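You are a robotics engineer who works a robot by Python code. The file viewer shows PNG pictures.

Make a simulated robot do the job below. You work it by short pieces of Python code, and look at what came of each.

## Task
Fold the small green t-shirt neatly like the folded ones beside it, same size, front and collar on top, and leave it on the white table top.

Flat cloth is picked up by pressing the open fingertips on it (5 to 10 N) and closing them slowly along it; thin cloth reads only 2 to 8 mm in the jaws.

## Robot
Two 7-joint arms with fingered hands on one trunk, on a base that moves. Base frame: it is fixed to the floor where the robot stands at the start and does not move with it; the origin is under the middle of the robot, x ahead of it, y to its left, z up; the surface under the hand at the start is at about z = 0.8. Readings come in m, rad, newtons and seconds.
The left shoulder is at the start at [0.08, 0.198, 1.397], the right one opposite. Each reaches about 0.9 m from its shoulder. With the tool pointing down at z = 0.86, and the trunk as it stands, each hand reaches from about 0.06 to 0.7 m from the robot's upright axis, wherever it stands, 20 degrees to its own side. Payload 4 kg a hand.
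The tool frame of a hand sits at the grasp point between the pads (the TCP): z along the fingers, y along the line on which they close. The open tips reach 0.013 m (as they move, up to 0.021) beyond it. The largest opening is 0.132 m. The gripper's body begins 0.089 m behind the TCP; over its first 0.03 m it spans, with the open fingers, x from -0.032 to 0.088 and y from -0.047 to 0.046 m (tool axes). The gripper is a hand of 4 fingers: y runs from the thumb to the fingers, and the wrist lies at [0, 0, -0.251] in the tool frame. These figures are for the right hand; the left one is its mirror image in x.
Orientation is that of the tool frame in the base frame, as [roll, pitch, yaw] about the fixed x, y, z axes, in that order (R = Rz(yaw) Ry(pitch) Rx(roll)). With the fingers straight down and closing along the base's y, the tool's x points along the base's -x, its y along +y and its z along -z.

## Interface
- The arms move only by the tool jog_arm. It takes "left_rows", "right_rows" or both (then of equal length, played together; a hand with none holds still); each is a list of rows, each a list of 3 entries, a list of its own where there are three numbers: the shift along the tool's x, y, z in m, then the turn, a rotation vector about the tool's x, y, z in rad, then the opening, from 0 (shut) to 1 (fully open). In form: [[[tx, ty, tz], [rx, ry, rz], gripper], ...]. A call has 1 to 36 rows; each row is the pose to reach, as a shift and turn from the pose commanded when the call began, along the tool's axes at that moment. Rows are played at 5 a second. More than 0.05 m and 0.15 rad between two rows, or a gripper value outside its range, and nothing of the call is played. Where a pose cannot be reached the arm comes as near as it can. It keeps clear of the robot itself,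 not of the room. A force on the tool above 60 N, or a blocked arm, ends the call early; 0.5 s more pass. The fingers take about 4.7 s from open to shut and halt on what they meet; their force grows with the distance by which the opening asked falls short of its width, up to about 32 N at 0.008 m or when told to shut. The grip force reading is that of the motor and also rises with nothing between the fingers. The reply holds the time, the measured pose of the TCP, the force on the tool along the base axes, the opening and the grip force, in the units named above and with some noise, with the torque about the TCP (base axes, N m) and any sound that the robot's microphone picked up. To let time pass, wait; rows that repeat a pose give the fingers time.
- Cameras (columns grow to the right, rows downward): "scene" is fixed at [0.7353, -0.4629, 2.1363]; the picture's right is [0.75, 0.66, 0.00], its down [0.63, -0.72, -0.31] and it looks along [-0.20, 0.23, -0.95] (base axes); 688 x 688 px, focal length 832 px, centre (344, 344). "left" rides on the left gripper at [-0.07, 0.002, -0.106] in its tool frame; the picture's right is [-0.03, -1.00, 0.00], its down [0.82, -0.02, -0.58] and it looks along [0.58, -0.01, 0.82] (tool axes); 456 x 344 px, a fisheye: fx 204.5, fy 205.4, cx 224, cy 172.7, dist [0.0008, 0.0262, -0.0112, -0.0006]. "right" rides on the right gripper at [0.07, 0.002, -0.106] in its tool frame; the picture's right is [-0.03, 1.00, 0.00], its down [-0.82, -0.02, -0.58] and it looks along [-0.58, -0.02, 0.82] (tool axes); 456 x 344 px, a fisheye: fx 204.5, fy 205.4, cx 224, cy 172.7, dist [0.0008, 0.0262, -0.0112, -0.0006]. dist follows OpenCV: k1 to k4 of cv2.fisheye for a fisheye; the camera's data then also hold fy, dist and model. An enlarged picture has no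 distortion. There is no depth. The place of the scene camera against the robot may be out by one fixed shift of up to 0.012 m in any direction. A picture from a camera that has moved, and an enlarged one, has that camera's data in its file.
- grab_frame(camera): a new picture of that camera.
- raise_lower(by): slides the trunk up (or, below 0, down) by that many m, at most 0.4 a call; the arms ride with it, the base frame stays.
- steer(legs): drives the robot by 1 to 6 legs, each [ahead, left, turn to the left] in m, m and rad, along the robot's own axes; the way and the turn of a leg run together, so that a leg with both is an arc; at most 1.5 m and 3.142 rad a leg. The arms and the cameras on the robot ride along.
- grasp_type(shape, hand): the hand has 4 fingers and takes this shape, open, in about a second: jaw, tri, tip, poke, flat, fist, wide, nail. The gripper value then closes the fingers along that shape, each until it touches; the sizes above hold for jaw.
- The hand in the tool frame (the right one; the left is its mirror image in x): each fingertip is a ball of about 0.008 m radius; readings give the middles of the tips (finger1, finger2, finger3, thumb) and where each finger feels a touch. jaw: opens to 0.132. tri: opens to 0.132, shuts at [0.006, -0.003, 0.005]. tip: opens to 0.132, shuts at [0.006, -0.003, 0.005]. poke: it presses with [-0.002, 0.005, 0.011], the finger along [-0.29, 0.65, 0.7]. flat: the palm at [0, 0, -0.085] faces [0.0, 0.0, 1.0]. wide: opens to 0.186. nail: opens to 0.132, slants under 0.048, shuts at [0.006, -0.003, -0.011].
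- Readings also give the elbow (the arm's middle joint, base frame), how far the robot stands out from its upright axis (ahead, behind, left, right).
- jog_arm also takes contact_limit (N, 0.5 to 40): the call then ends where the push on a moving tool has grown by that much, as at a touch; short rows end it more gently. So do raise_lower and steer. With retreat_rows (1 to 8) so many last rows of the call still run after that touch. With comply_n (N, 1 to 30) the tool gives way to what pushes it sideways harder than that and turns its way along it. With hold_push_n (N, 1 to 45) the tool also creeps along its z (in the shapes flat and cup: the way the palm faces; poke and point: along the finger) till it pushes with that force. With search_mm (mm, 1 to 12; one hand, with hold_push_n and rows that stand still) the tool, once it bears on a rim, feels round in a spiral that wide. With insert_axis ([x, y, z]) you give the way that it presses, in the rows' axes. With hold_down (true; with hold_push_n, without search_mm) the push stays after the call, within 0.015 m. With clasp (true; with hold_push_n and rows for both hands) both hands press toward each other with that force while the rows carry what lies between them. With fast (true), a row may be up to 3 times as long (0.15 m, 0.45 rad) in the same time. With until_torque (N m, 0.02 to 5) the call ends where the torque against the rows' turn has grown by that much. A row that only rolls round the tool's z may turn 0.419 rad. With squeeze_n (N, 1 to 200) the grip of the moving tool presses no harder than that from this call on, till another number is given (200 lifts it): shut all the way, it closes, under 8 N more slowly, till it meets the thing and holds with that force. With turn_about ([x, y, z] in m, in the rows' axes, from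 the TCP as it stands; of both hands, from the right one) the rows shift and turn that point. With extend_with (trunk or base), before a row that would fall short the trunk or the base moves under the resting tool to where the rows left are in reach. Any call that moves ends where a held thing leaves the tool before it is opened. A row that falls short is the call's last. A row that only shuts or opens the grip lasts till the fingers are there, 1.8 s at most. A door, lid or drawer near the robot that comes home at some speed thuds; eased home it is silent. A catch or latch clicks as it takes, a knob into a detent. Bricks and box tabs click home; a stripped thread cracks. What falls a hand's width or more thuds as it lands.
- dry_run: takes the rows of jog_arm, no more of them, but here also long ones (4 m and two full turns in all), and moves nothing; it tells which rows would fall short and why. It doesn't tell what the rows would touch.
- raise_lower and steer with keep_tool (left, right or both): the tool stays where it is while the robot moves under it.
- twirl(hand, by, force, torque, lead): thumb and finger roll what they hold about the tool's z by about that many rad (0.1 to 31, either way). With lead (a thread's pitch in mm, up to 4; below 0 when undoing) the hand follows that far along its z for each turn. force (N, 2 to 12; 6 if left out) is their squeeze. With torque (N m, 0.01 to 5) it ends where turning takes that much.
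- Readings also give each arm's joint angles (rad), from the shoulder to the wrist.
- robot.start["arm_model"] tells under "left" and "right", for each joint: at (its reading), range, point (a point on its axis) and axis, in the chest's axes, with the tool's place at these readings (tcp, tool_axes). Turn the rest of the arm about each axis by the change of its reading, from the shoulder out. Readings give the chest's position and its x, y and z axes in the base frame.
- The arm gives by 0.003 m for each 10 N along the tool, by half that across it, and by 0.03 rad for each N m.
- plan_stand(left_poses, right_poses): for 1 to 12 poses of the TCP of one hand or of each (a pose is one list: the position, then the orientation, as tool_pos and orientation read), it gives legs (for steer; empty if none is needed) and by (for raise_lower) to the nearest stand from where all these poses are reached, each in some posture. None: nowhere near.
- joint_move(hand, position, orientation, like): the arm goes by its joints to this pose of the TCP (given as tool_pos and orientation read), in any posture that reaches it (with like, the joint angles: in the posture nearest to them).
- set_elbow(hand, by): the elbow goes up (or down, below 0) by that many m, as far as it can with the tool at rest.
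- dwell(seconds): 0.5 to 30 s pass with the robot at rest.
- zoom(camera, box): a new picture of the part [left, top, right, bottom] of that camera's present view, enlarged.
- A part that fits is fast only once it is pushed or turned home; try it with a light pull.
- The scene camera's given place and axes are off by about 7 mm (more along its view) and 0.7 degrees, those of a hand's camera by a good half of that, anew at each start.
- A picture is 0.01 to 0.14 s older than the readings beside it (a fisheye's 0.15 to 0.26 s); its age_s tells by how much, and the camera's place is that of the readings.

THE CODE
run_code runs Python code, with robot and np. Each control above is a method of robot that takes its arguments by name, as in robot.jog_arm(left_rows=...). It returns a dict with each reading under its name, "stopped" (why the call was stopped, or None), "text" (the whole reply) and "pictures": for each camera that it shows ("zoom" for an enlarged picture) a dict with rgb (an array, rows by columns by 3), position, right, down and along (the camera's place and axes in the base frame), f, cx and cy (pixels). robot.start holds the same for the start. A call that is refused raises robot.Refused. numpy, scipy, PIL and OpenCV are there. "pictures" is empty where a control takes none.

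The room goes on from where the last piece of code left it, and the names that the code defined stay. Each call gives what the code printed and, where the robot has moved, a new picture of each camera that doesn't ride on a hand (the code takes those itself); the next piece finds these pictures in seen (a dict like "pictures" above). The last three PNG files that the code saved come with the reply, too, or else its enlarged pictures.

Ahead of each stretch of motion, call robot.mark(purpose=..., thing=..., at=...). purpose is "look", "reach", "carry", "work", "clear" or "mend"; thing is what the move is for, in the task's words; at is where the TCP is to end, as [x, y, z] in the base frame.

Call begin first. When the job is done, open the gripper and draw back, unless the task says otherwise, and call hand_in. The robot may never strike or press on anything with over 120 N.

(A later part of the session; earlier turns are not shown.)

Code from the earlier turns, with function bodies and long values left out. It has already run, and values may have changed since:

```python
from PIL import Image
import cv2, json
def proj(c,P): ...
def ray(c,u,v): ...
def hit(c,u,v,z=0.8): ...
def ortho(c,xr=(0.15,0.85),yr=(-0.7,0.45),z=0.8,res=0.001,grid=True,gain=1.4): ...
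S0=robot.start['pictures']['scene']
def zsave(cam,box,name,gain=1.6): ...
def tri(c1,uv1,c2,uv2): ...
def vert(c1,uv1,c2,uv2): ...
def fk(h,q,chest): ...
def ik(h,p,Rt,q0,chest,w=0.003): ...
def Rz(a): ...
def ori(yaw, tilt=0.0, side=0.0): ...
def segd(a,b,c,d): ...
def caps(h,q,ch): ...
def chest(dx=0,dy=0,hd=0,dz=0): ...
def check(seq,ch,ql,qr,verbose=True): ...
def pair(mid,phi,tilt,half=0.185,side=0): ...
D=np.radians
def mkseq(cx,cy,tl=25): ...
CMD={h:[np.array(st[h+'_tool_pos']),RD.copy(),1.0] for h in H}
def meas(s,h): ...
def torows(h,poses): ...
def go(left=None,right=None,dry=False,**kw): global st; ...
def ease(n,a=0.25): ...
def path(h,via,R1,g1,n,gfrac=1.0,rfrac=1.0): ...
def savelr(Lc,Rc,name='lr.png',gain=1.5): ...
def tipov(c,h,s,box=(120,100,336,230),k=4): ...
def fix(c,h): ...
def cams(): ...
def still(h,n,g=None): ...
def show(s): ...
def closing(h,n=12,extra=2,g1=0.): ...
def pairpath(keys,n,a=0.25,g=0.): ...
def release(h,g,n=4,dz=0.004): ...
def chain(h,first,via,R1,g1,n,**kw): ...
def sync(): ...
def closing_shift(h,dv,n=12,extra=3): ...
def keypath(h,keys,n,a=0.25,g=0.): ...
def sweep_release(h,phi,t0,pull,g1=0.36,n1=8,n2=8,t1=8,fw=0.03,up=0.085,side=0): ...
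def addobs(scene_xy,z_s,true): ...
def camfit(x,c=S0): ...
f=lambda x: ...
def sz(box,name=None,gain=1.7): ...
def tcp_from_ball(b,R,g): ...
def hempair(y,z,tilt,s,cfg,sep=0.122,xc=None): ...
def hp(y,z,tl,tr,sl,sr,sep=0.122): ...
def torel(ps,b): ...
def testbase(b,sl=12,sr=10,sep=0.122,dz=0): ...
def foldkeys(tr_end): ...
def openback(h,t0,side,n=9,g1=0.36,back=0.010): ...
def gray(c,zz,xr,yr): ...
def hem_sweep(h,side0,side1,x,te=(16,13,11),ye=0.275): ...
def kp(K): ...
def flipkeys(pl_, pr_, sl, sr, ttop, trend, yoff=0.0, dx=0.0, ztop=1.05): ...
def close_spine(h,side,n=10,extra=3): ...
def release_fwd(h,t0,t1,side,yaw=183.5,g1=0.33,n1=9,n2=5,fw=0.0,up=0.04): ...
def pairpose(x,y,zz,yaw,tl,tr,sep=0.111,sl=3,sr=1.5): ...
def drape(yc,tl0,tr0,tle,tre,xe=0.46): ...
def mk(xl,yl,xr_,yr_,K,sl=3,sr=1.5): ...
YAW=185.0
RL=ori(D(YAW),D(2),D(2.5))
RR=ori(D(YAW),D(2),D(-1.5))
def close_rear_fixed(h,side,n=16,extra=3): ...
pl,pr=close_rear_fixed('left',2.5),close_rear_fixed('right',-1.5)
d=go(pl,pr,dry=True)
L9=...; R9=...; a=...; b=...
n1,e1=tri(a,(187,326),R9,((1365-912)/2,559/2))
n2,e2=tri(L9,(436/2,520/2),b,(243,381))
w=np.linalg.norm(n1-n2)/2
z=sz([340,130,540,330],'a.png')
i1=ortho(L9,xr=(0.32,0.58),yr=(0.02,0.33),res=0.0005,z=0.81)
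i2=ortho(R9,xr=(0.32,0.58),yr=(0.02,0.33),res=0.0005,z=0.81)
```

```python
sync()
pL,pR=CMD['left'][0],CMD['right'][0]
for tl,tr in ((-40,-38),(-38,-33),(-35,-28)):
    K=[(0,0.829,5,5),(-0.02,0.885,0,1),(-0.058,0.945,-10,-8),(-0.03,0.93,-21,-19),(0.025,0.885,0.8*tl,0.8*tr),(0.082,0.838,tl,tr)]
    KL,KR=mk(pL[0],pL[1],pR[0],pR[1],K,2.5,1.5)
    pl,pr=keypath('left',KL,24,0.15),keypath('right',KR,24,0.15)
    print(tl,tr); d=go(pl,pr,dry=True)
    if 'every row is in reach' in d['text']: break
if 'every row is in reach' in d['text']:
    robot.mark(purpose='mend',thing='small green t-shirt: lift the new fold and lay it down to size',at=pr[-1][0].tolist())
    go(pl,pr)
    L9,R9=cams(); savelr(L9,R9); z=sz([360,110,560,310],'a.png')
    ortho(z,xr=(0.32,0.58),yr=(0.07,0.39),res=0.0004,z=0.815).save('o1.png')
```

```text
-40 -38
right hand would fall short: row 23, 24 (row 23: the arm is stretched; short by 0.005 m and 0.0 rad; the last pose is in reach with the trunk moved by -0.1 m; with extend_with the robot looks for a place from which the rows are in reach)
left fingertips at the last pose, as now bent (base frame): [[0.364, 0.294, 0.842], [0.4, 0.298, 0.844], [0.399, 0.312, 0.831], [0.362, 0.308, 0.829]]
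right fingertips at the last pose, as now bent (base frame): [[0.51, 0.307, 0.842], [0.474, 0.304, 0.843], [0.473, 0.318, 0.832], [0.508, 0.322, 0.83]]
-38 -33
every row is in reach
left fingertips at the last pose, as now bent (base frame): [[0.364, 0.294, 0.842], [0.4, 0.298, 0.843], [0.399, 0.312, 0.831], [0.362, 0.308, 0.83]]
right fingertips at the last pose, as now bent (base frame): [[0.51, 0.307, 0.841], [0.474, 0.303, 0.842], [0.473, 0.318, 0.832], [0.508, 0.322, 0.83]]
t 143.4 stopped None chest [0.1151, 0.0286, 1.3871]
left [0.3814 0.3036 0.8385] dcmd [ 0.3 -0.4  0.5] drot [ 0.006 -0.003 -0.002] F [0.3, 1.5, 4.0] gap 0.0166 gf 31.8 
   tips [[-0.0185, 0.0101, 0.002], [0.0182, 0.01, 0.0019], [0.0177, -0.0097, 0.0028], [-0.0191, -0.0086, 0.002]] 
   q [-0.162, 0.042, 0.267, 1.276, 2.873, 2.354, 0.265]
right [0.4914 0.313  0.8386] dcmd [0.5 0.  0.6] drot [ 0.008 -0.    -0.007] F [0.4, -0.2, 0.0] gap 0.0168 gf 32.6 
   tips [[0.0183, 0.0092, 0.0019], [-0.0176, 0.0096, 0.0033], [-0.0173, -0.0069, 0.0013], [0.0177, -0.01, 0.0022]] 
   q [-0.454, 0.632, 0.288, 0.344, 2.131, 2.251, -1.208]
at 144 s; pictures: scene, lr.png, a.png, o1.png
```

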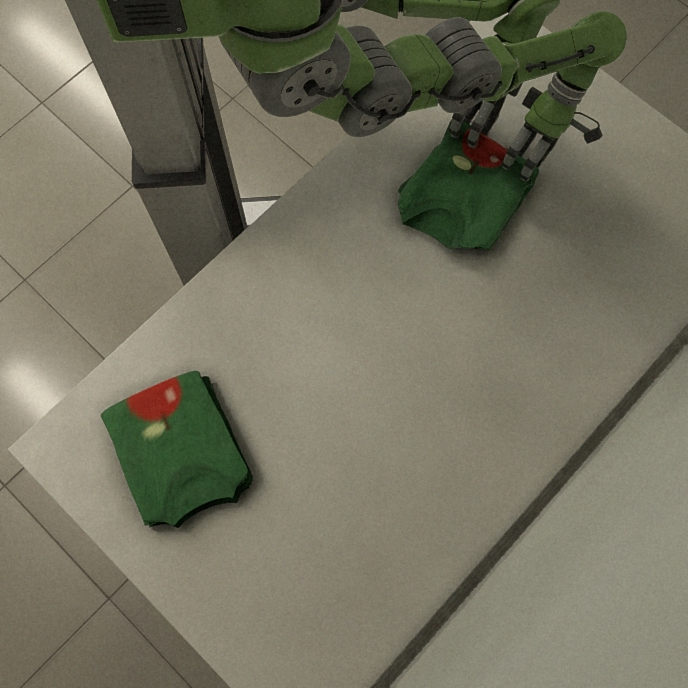

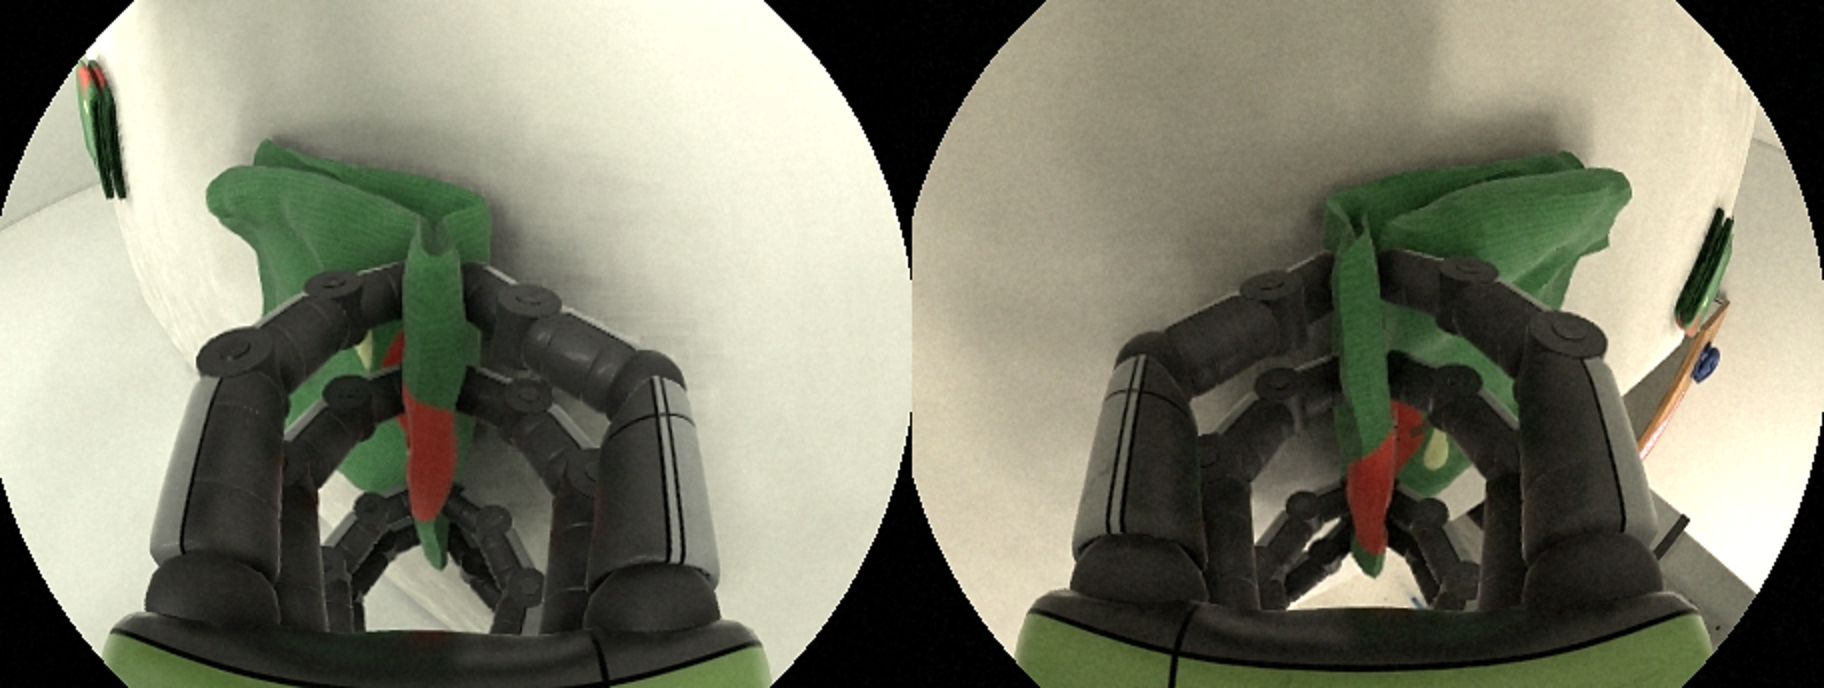

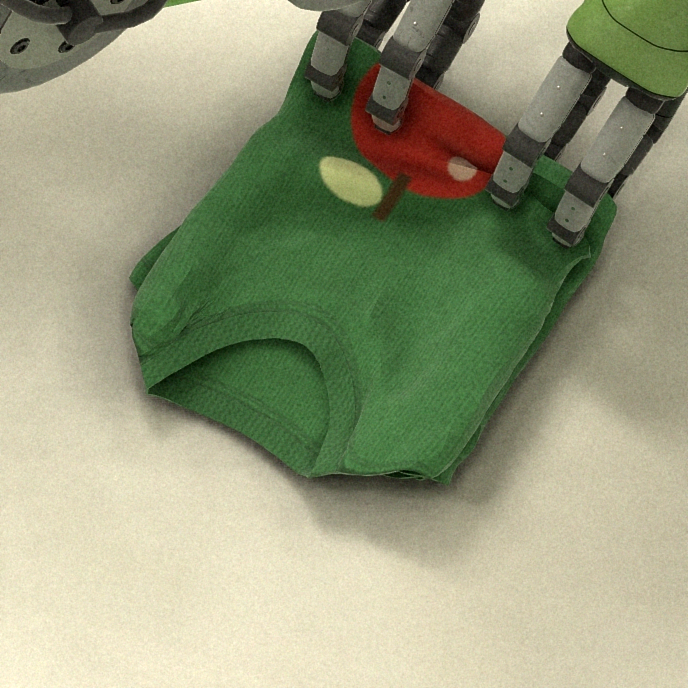

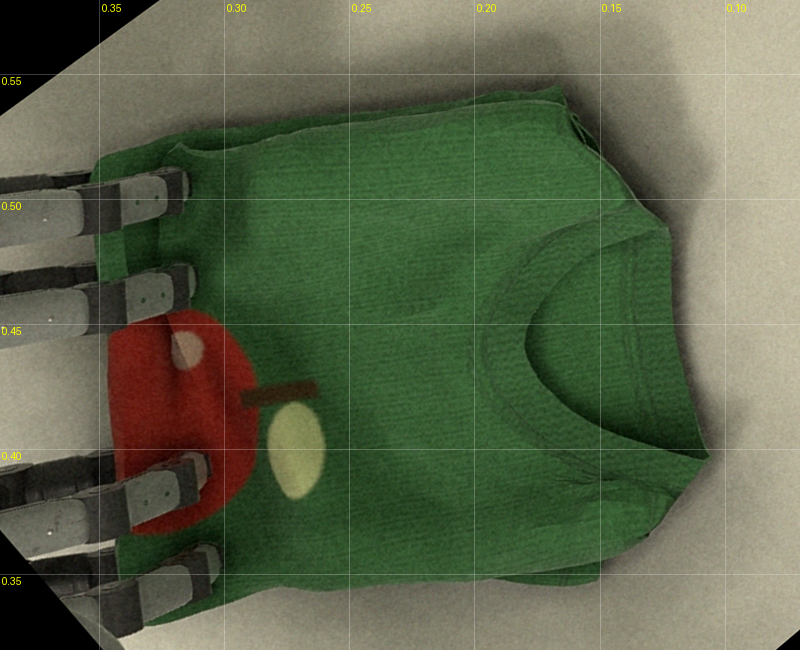

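```python
sync()
pl=release_fwd('left',-38,-4,2.5,yaw=YAW,g1=0.4,n1=11,fw=0.0,up=0.035); pr=release_fwd('right',-33,-4,-1.5,yaw=YAW,g1=0.4,n1=11,fw=0.0,up=0.035)
d=go(pl,pr,dry=True)
if 'every row is in reach' in d['text']:
    robot.mark(purpose='clear',thing='small green t-shirt: let go of the fold',at=pr[-1][0].tolist())
    go(pl,pr)
    L9,R9=cams(); savelr(L9,R9); z=sz([370,100,570,300],'a.png')
    i1=ortho(L9,xr=(0.31,0.58),yr=(0.08,0.39),res=0.0005,z=0.82); i2=ortho(R9,xr=(0.31,0.58),yr=(0.08,0.39),res=0.0005,z=0.82)
    Image.fromarray(np.hstack([np.array(i1),np.array(i2)])).save('o2.png')
```

```text
every row is in reach
left fingertips at the last pose, as now bent (base frame): [[0.362, 0.32, 0.877], [0.398, 0.323, 0.878], [0.396, 0.342, 0.877], [0.359, 0.339, 0.875]]
right fingertips at the last pose, as now bent (base frame): [[0.507, 0.333, 0.876], [0.472, 0.329, 0.876], [0.47, 0.347, 0.876], [0.506, 0.352, 0.875]]
t 148.2 stopped None chest [0.115, 0.0279, 1.3844]
left [0.3794 0.3318 0.879 ] dcmd [ 0.4  0.3 -0. ] drot [-0.005 -0.002 -0.002] F [0.0, 1.6, 1.3] gap 0.0515 gf 0.1 
   tips [[-0.0181, 0.0338, 0.0045], [0.0187, 0.0341, 0.0048], [0.0178, -0.0339, 0.0053], [-0.0186, -0.0344, 0.0047]] 
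   q [-0.422, -0.166, 0.461, 1.593, 2.337, 2.374, 0.435]
right [0.4894 0.34   0.8782] dcmd [ 0.4 -0.5 -0.4] drot [ 0.005  0.002 -0.009] F [-0.9, -0.4, -0.3] gap 0.052 gf 0.1 
   tips [[0.0184, 0.034, 0.0043], [-0.0181, 0.0339, 0.0046], [-0.0178, -0.0338, 0.0051], [0.0186, -0.0338, 0.0053]] 
   q [-0.37, 0.009, 0.771, 0.932, 2.34, 2.229, -1.295]
at 148 s; pictures: scene, lr.png, a.png, o2.png
```

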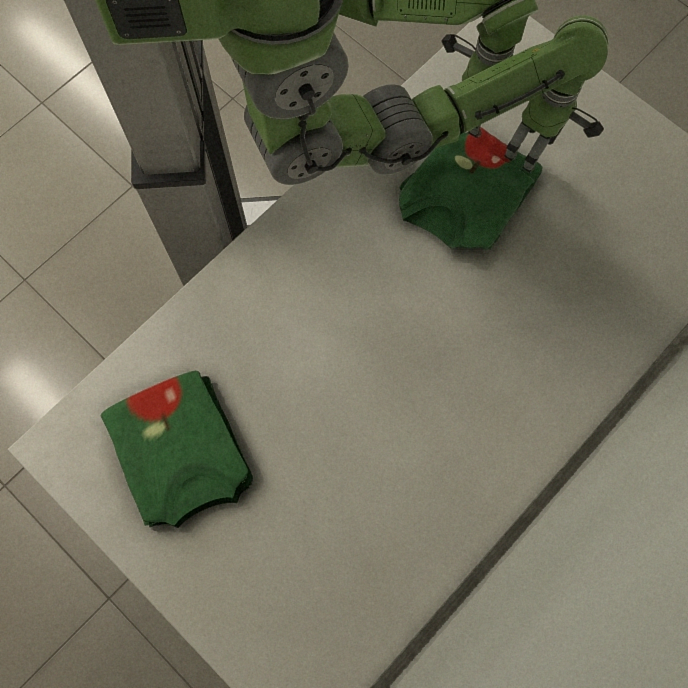

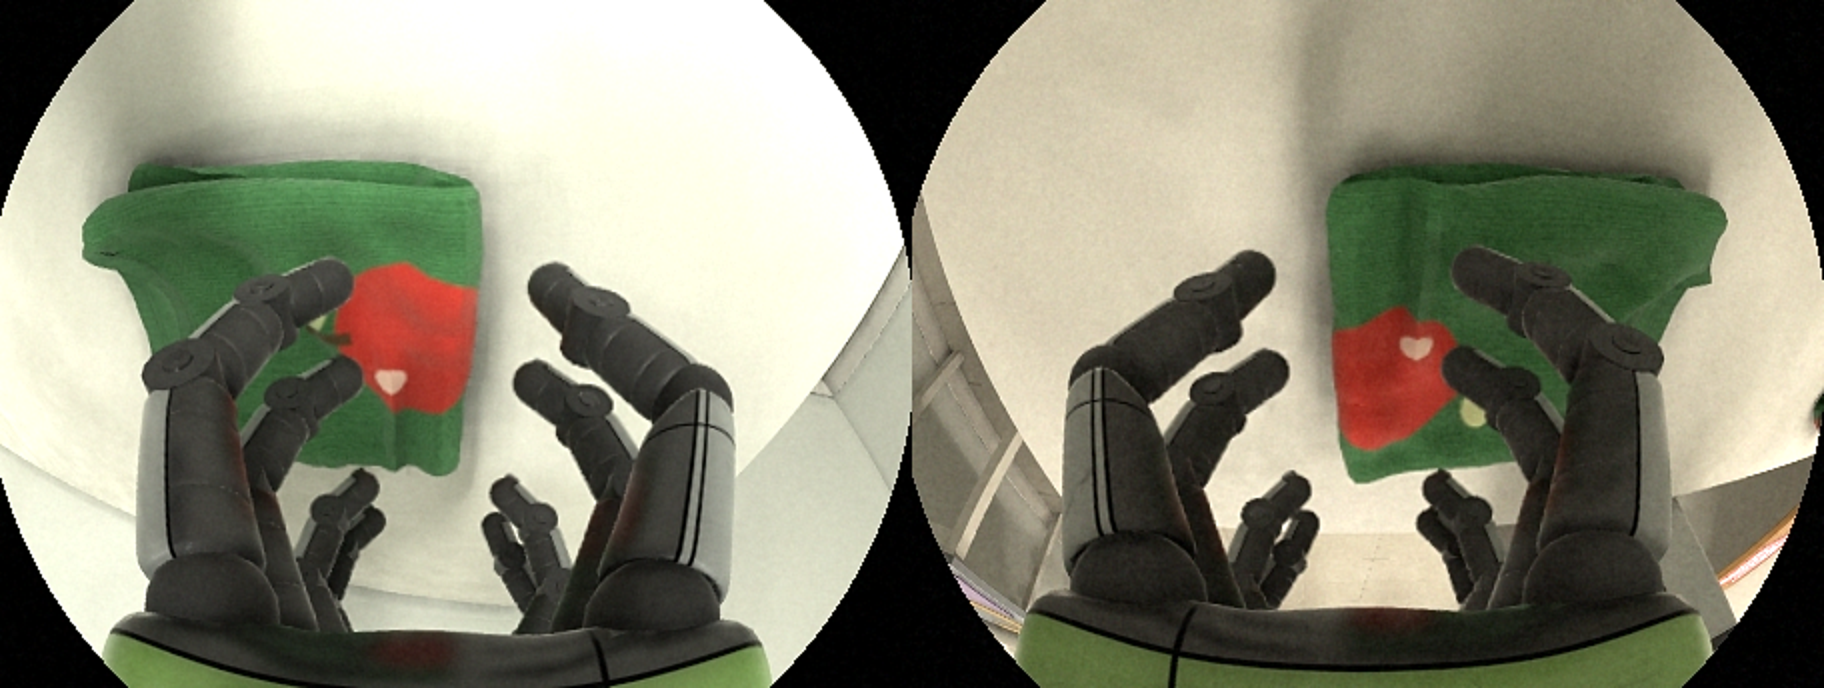

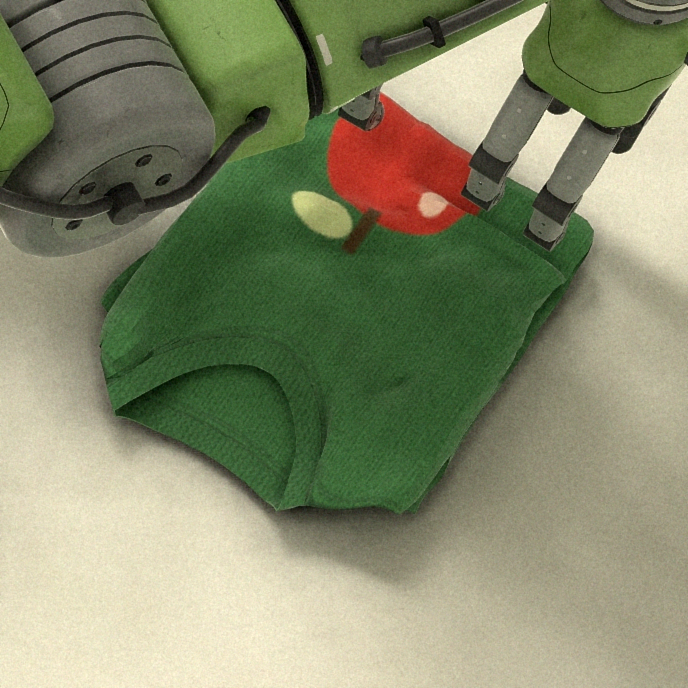

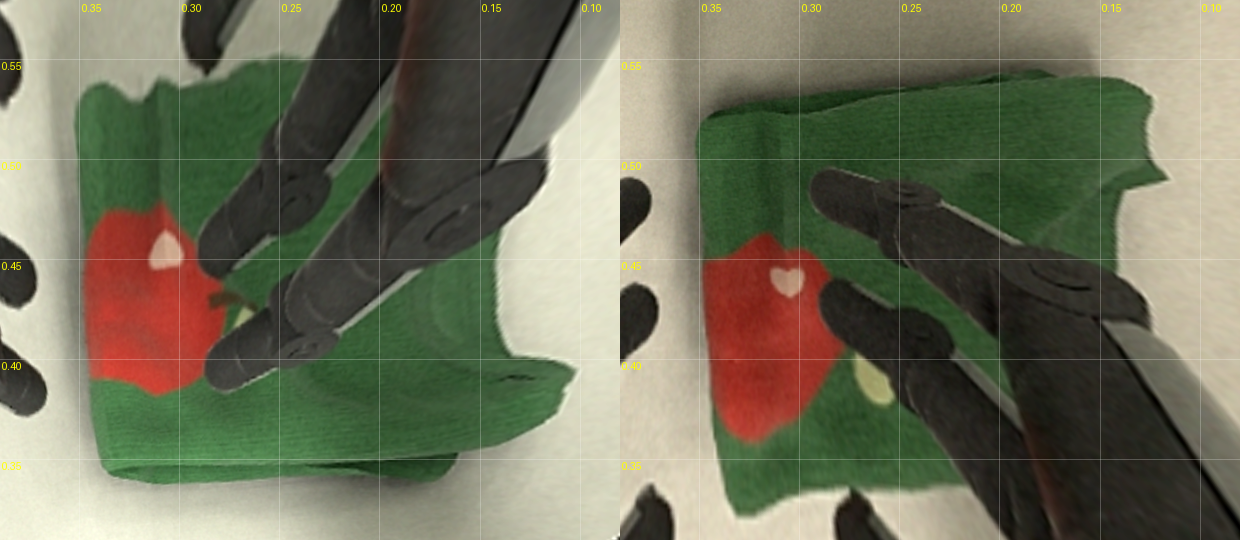

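```python
a=fix(zsave('left',[35,70,155,190],'a.png',1.6),'left'); b=fix(zsave('right',[300,70,420,190],'b.png',2.2),'right')
Image.fromarray(np.hstack([np.array(Image.open('a.png')),np.array(Image.open('b.png'))])).resize((1824,912),Image.BICUBIC).save('lr.png')
z2_=sz([390,160,510,280],'c.png',2.0)
print('near tip',tri(z,(115,413),L9,(83/2,259/2)),'far tip',tri(z,(277,510),R9,((1712-912)/2,284/2)))
print('highlight',tri(z,(433,204),L9,(391/2,381/2)),tri(z,(433,204),R9,((1415-912)/2,347/2)))
print('apple at fold',tri(L9,(476/2,288/2),R9,((1341-912)/2,436/2)),tri(L9,(461/2,402/2),R9,((1333-912)/2,328/2)))
print('stem end',tri(z,(349,249),L9,(312/2,335/2)))
```

```text
near tip (array([0.3947, 0.1092, 0.824 ]), np.float64(0.0016)) far tip (array([0.4919, 0.1207, 0.8248]), np.float64(0.0006))
highlight (array([0.4463, 0.3093, 0.8288]), np.float64(0.0001)) (array([0.4464, 0.309 , 0.8293]), np.float64(0.0))
apple at fold (array([0.3849, 0.3435, 0.8308]), np.float64(0.0009)) (array([0.4558, 0.3475, 0.8275]), np.float64(0.0015))
stem end (array([0.4283, 0.2648, 0.8215]), np.float64(0.0024))
at 148 s; pictures: b.png, lr.png, c.png
```

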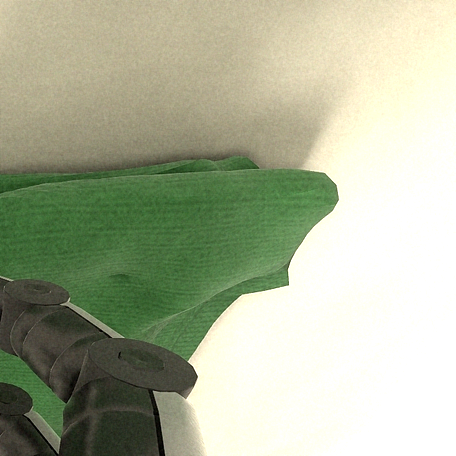

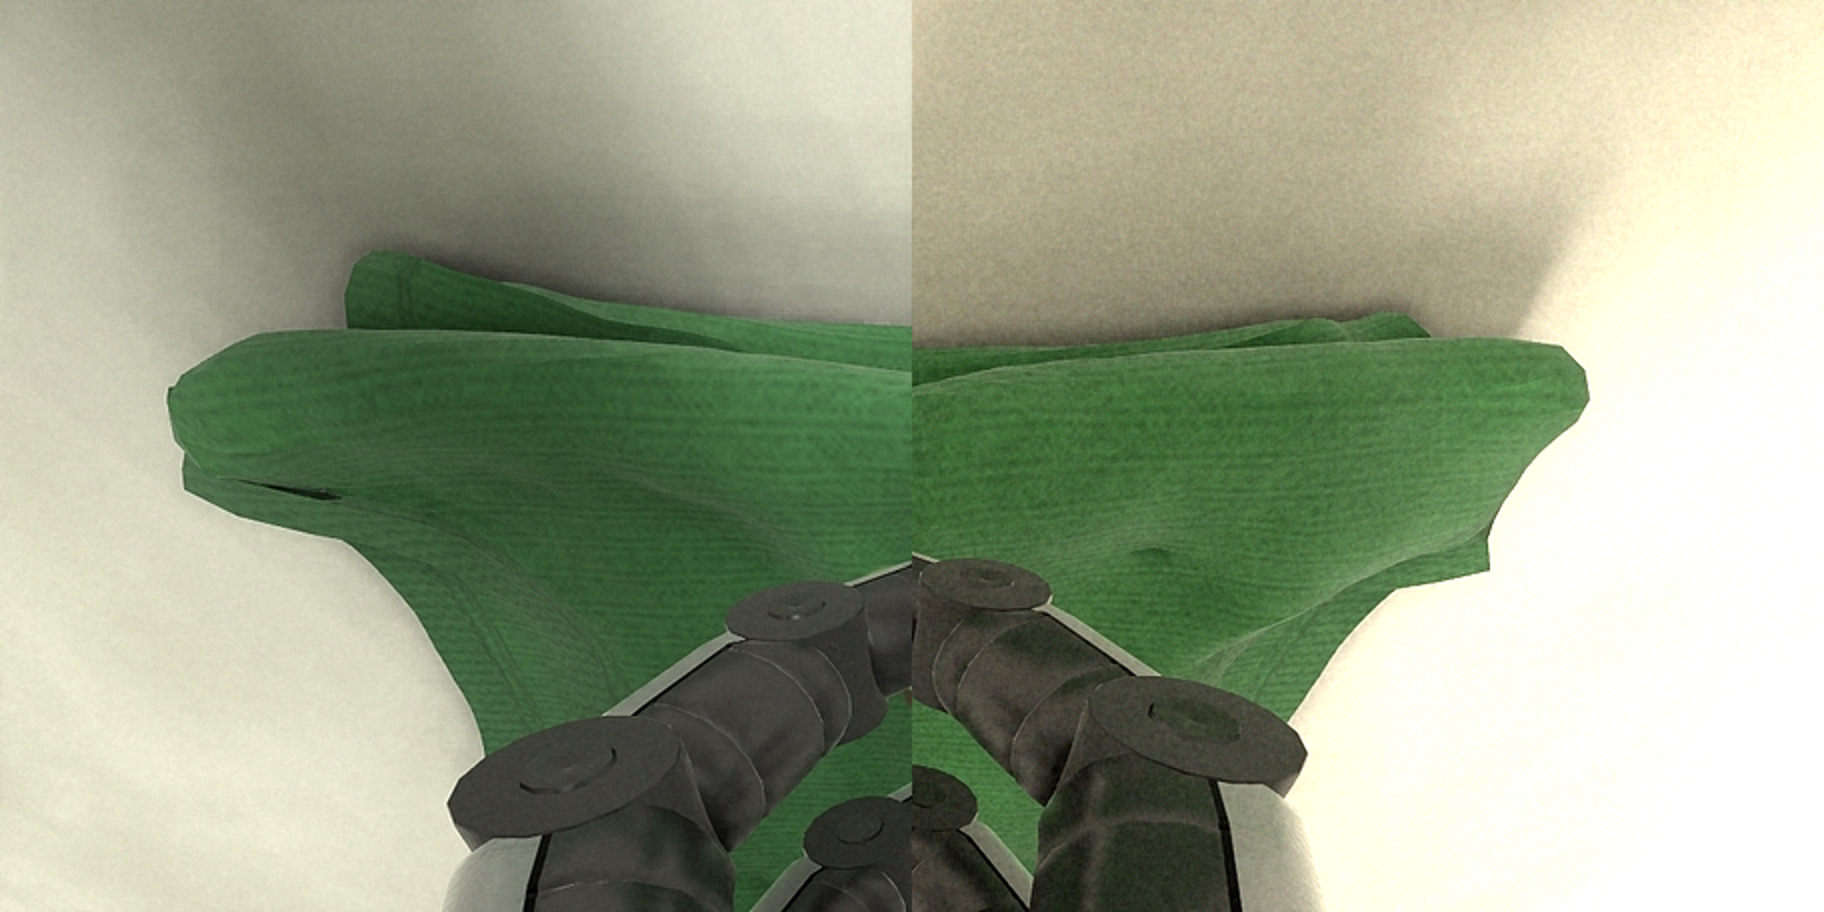

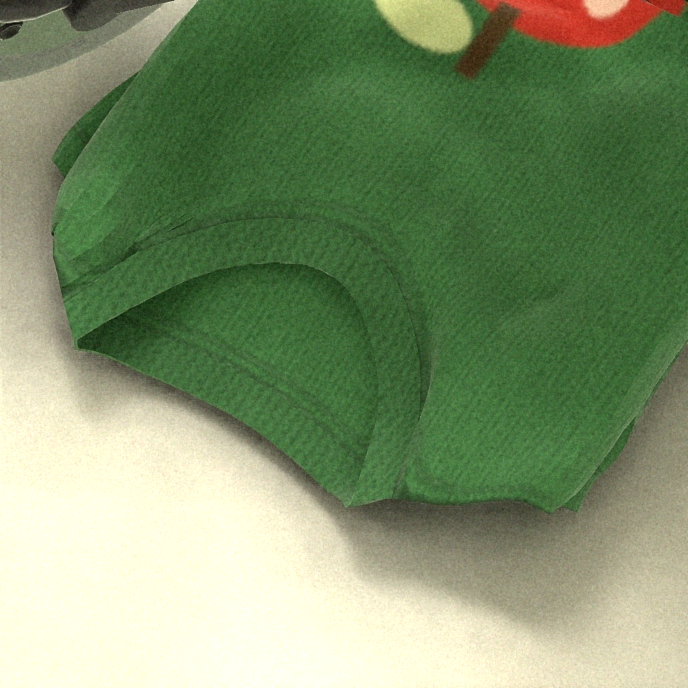

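```python
print('far shoulder',tri(z2_,(552,511),b,(330,180)),tri(z2_,(530,502),b,(338,199)))
print('near shoulder',tri(z2_,(53,233),a,(85,194)))
print('near crease',tri(z2_,(132,248),a,(165,248)))
print('far dimple',tri(z2_,(545,297),b,(120,274)))
print('far hem corner',tri(z2_,(579,511),b,(240,157)),'near hem corner',tri(z2_,(53,160),a,(186,127)))
print('tips',tri(z2_,(78,348),a,(92,244)),tri(z2_,(348,506),b,(289,285)))
ortho(z,xr=(0.31,0.58),yr=(0.08,0.39),res=0.0004,z=0.828).save('o1.png')
```

```text
far shoulder (array([0.5412, 0.1551, 0.8352]), np.float64(0.0017)) (array([0.5352, 0.1512, 0.8393]), np.float64(0.0014))
near shoulder (array([0.3672, 0.1307, 0.8313]), np.float64(0.0011))
near crease (array([0.3883, 0.145 , 0.8265]), np.float64(0.0002))
far dimple (array([0.496 , 0.2142, 0.8271]), np.float64(0.0013))
far hem corner (array([0.5443, 0.172 , 0.8105]), np.float64(0.0006)) near hem corner (array([0.3441, 0.161 , 0.8077]), np.float64(0.0013))
tips (array([0.3947, 0.1083, 0.8234]), np.float64(0.0037)) (array([0.4922, 0.1211, 0.8244]), np.float64(0.0004))
at 148 s; pictures: o1.png
```

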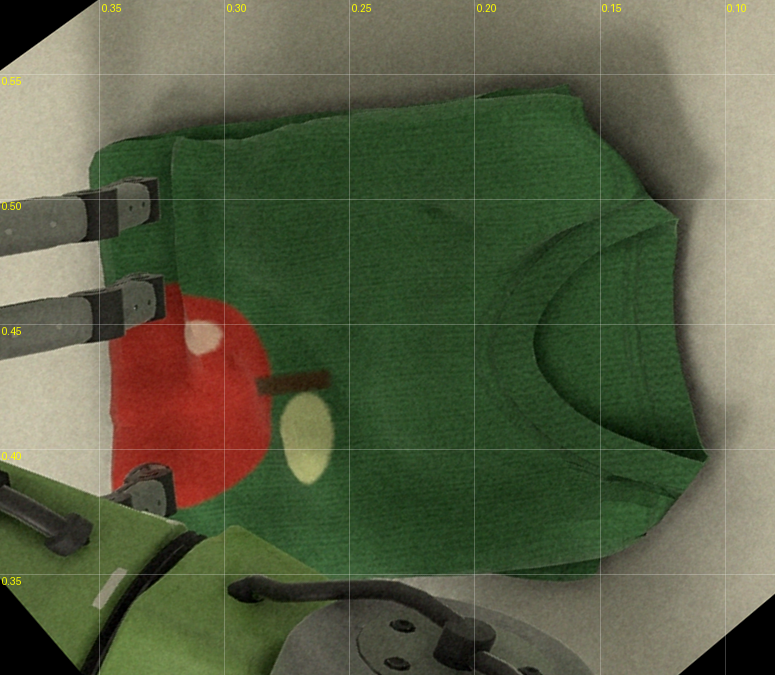

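```python
sync()
RL=ori(D(185.4),0,D(3)); RR=ori(D(181.4),0,D(-3))
def side_push(h,R,x0,x1):
    sg=np.sign(x1-x0)
    first=path(h,[[x0+sg*0.012,0.245,0.875],[x0,0.214,0.85],[x0,0.212,0.8175]],R,0.52,10,gfrac=0.5,rfrac=0.6)
    push=[(np.array([x0+(x1-x0)*s,0.212,0.8175]),R,0.52) for s in ease(7,0.3)]
    return first+push
pl=side_push('left',RL,0.307,0.331); pr=side_push('right',RR,0.576,0.552)
d=go(pl,pr,dry=True)
if 'every row is in reach' in d['text']:
    robot.mark(purpose='work',thing='small green t-shirt: square up the sides',at=[0.552,0.212,0.8175])
    go(pl,pr)
    L9,R9=cams(); savelr(L9,R9); z=sz([370,100,570,300],'a.png')
```

```text
every row is in reach
left fingertips at the last pose, as now bent (base frame): [[0.316, 0.177, 0.811], [0.351, 0.18, 0.813], [0.345, 0.248, 0.813], [0.308, 0.244, 0.811]]
right fingertips at the last pose, as now bent (base frame): [[0.569, 0.179, 0.811], [0.533, 0.178, 0.813], [0.532, 0.246, 0.813], [0.568, 0.247, 0.811]]
t 152.1 stopped None chest [0.1146, 0.0267, 1.3844]
left [0.3304 0.2119 0.8169] dcmd [-0.6 -0.1 -0.6] drot [ 0.001  0.001 -0.005] F [-1.3, 2.3, 1.9] gap 0.0679 gf 0.1 
   tips [[-0.019, 0.0409, 0.0048], [0.0182, 0.0423, 0.0049], [0.0178, -0.0422, 0.0052], [-0.0191, -0.0421, 0.0051]] 
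   q [-0.826, -0.312, 0.281, 1.761, 2.433, 2.066, 1.005]
right [0.551  0.2125 0.8169] dcmd [-1.   0.5 -0.6] drot [ 0.006  0.002 -0.004] F [-0.2, 0.7, -0.7] gap 0.0679 gf 0.1 
   tips [[0.0176, 0.0421, 0.0053], [-0.0186, 0.0417, 0.005], [-0.0175, -0.0423, 0.0049], [0.0176, -0.0422, 0.0056]] 
   q [-0.033, -0.274, 0.752, 1.14, 2.508, 2.026, -1.452]
at 152 s; pictures: scene, lr.png, a.png
```

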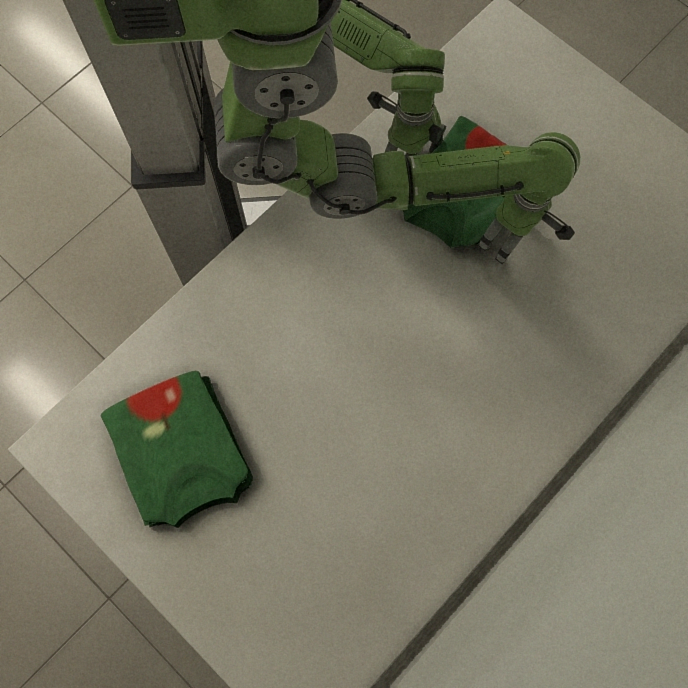

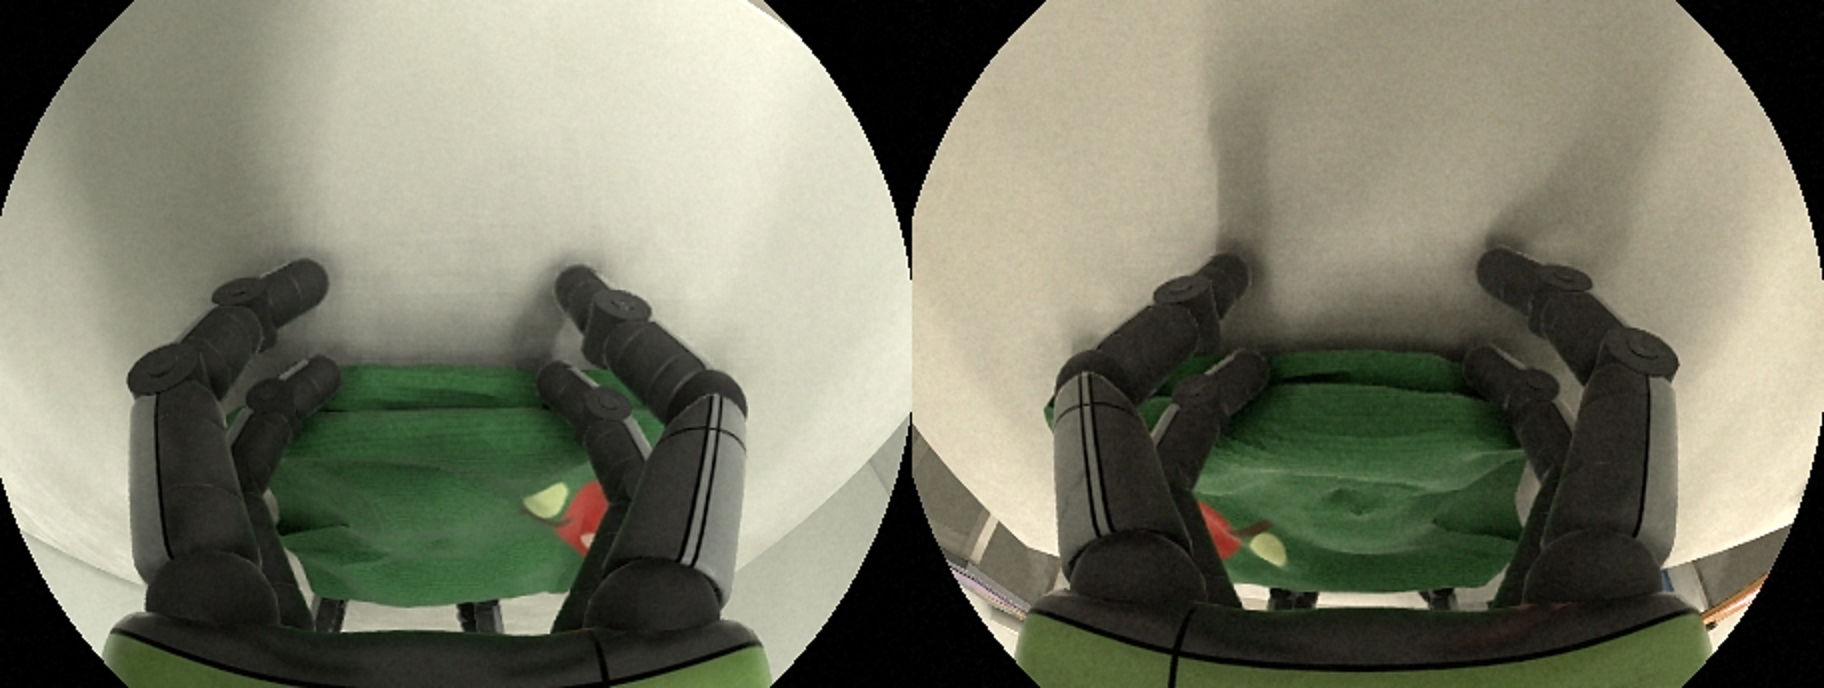

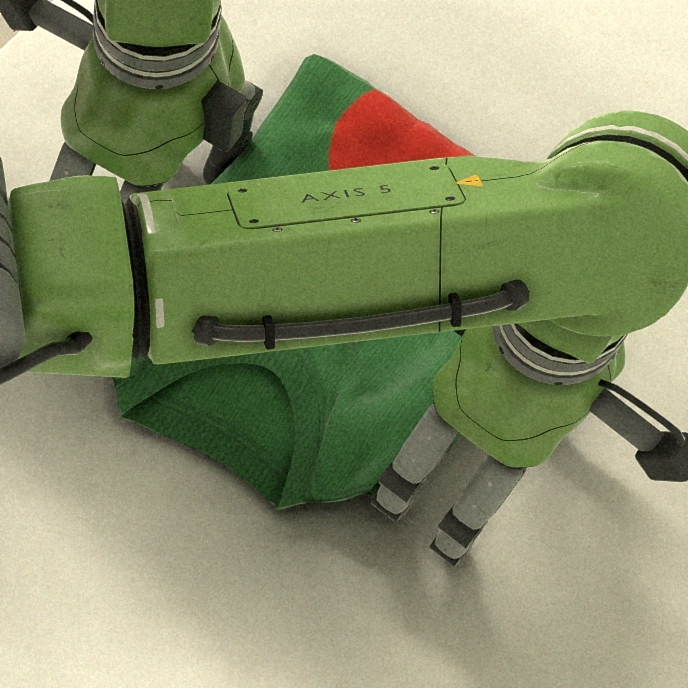

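```python
sync()
pl=path('left',[[0.316,0.212,0.825],[0.315,0.215,0.87],[0.335,0.225,0.915]],RL,0.62,8)
pr=path('right',[[0.567,0.212,0.825],[0.568,0.215,0.87],[0.548,0.235,0.915]],RR,0.62,8)
d=go(pl,pr,dry=True)
if 'every row is in reach' in d['text']:
    robot.mark(purpose='clear',thing='small green t-shirt: draw back from its sides',at=[0.548,0.235,0.915])
    go(pl,pr)
    L9,R9=cams(); savelr(L9,R9); z=sz([370,100,570,300],'a.png')
    i1=ortho(L9,xr=(0.31,0.58),yr=(0.08,0.39),res=0.0005,z=0.815); i2=ortho(R9,xr=(0.31,0.58),yr=(0.08,0.39),res=0.0005,z=0.815)
    Image.fromarray(np.hstack([np.array(i1),np.array(i2)])).save('o2.png')
```

```text
every row is in reach
left fingertips at the last pose, as now bent (base frame): [[0.321, 0.182, 0.909], [0.357, 0.185, 0.911], [0.349, 0.268, 0.911], [0.312, 0.265, 0.909]]
right fingertips at the last pose, as now bent (base frame): [[0.566, 0.193, 0.909], [0.53, 0.192, 0.911], [0.529, 0.276, 0.911], [0.565, 0.277, 0.91]]
t 153.9 stopped None chest [0.1145, 0.0268, 1.3844]
left [0.335  0.2247 0.9154] dcmd [ 0.  -0.3  0.4] drot [ 0.001  0.001 -0.005] F [0.4, 0.4, 0.2] gap 0.0805 gf 0.1 
   tips [[-0.0179, 0.0488, 0.0053], [0.0173, 0.0479, 0.0051], [0.0176, -0.0475, 0.0047], [-0.019, -0.0481, 0.0049]] 
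   q [-0.782, -0.407, 0.581, 1.831, 2.108, 2.553, 0.632]
right [0.5475 0.2344 0.915 ] dcmd [-0.5 -0.6  0. ] drot [ 0.006 -0.    -0.004] F [0.1, 0.6, -0.6] gap 0.081 gf 0.1 
   tips [[0.018, 0.0494, 0.0052], [-0.0177, 0.0496, 0.0055], [-0.0182, -0.048, 0.0052], [0.018, -0.0488, 0.0052]] 
   q [-0.079, -0.33, 1.019, 1.155, 2.281, 2.393, -1.623]
at 154 s; pictures: scene, lr.png, a.png, o2.png
```

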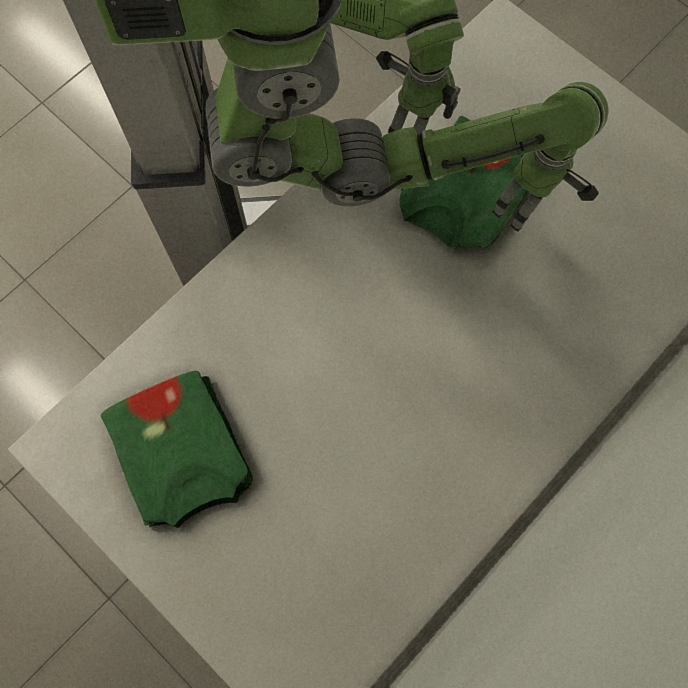

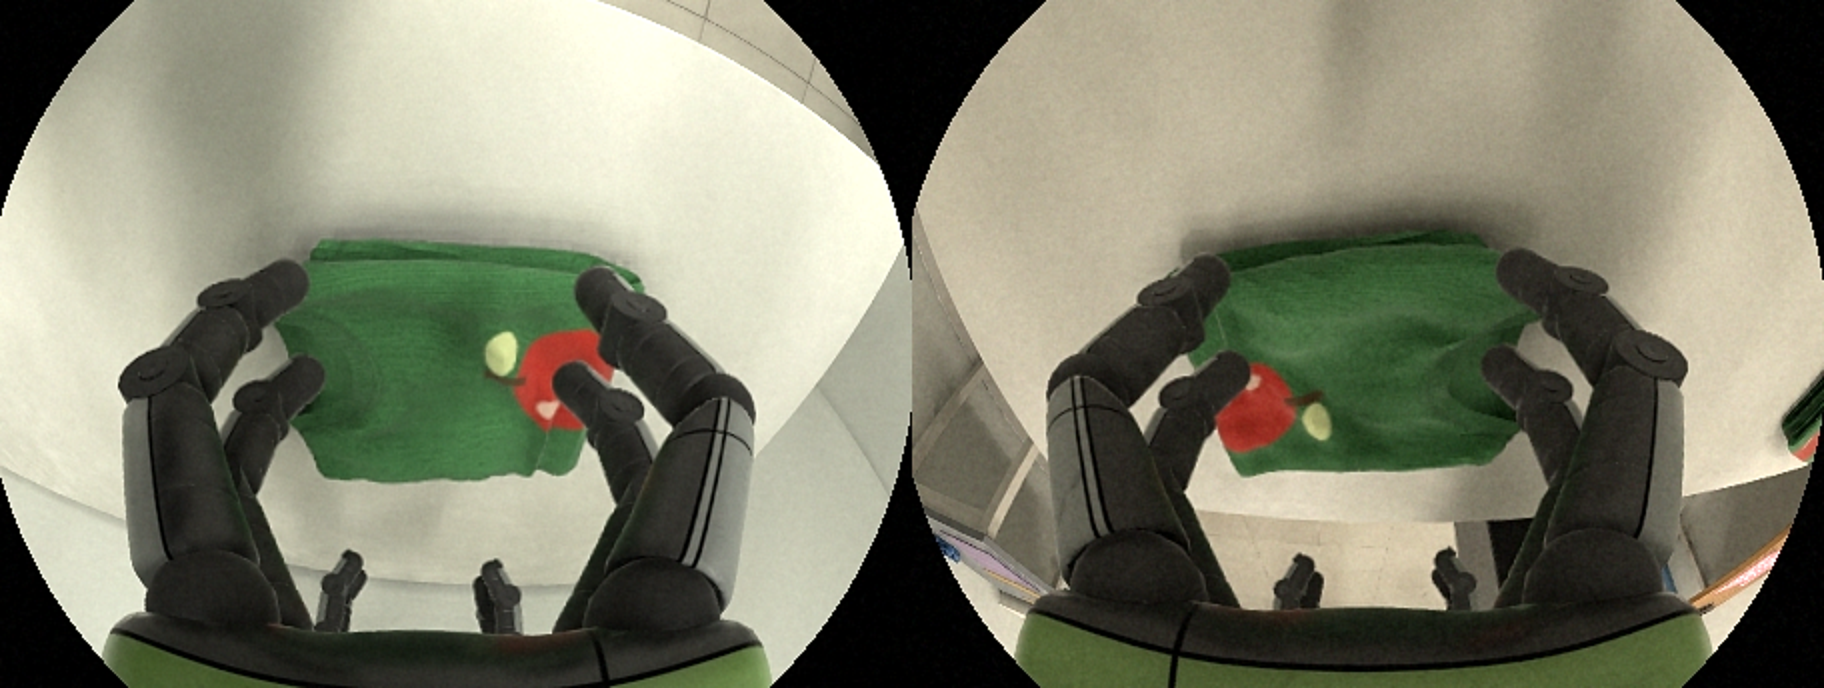

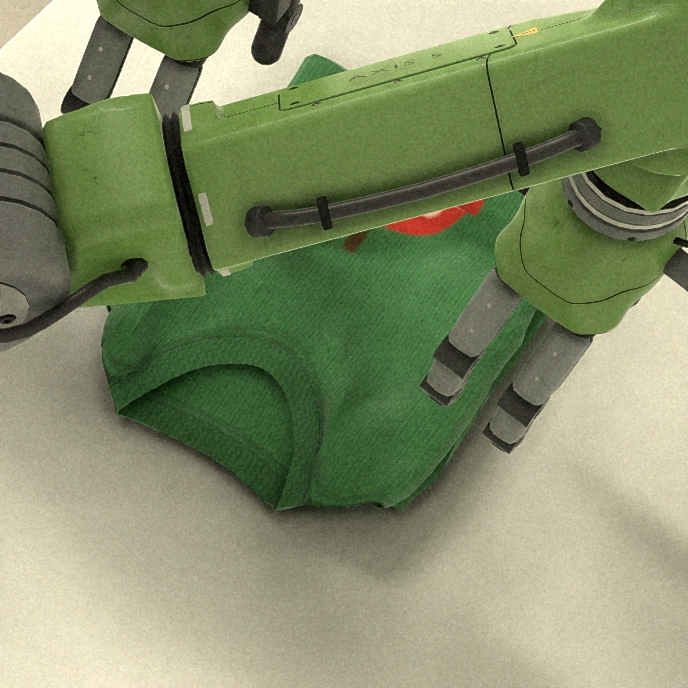

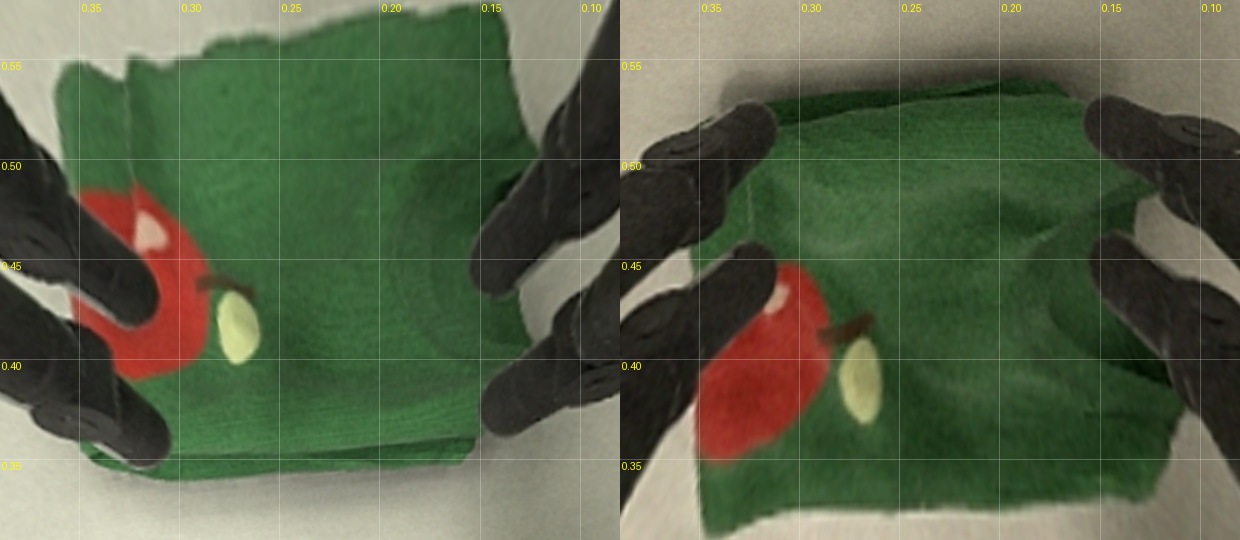

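```python
sync()
pl=path('left',[[0.31,0.29,0.96],[0.27,0.40,0.985]],ori(D(180)),1.0,12)
pr=path('right',[[0.57,0.10,0.96],[0.58,-0.13,0.975]],ori(D(165)),1.0,12)
d=go(pl,pr,dry=True)
if 'every row is in reach' in d['text']:
    robot.mark(purpose='clear',thing='small green t-shirt: hands clear of the folded shirt',at=[0.58,-0.13,0.975])
    go(pl,pr)
    z=sz([375,90,565,280],'a.png'); m=sz([85,355,275,545])
    def rect(c,xr,yr,zz):
        im=ortho(c,xr=xr,yr=yr,z=zz,res=0.0005,grid=False,gain=1.0); A_=cv2.GaussianBlur(np.array(im),(0,0),1).astype(float)+1
        mask=(((A_[...,1]/A_[...,0]>1.25))|(A_[...,0]/A_[...,1]>1.5)).astype(np.uint8)
        mask=cv2.morphologyEx(mask,cv2.MORPH_CLOSE,np.ones((9,9)))
        cn=max(cv2.findContours(mask,cv2.RETR_EXTERNAL,cv2.CHAIN_APPROX_NONE)[0],key=cv2.contourArea); rc=cv2.minAreaRect(cn)
        print((np.array(rc[1])*0.0005).round(3),round(rc[2],1),'fill',round(cv2.contourArea(cn)/(rc[1][0]*rc[1][1]),3))
        return np.clip(np.array(im)*1.6,0,255).astype(np.uint8)
    i1=rect(z,(0.28,0.6),(0.07,0.39),0.825); i2=rect(m,(0.21,0.53),(-0.62,-0.30),0.828)
    Image.fromarray(np.hstack([i1,i2])).save('o1.png')
    print('pile moved (px):',cv2.phaseCorrelate(cv2.cvtColor(S0['rgb'][400:540,90:270],cv2.COLOR_RGB2GRAY).astype(np.float32),cv2.cvtColor(robot.grab_frame(camera='scene')['pictures']['scene']['rgb'][400:540,90:270],cv2.COLOR_RGB2GRAY).astype(np.float32))[0])
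```

```text
right hand would fall short: row 8, 9, 10, 11, 12 (row 8: the arm would meet the robot's body; short by 0.008 m and 0.0 rad; another posture of the arm reaches the last pose; with extend_with the robot looks for a place from which the rows are in reach)
left fingertips at the last pose, as now bent (base frame): [[0.252, 0.353, 0.98], [0.288, 0.352, 0.98], [0.289, 0.448, 0.98], [0.252, 0.45, 0.98]]
right fingertips at the last pose, as now bent (base frame): [[0.583, -0.182, 0.968], [0.548, -0.173, 0.968], [0.573, -0.079, 0.969], [0.608, -0.088, 0.969]]
at 154 s; pictures: scene
```

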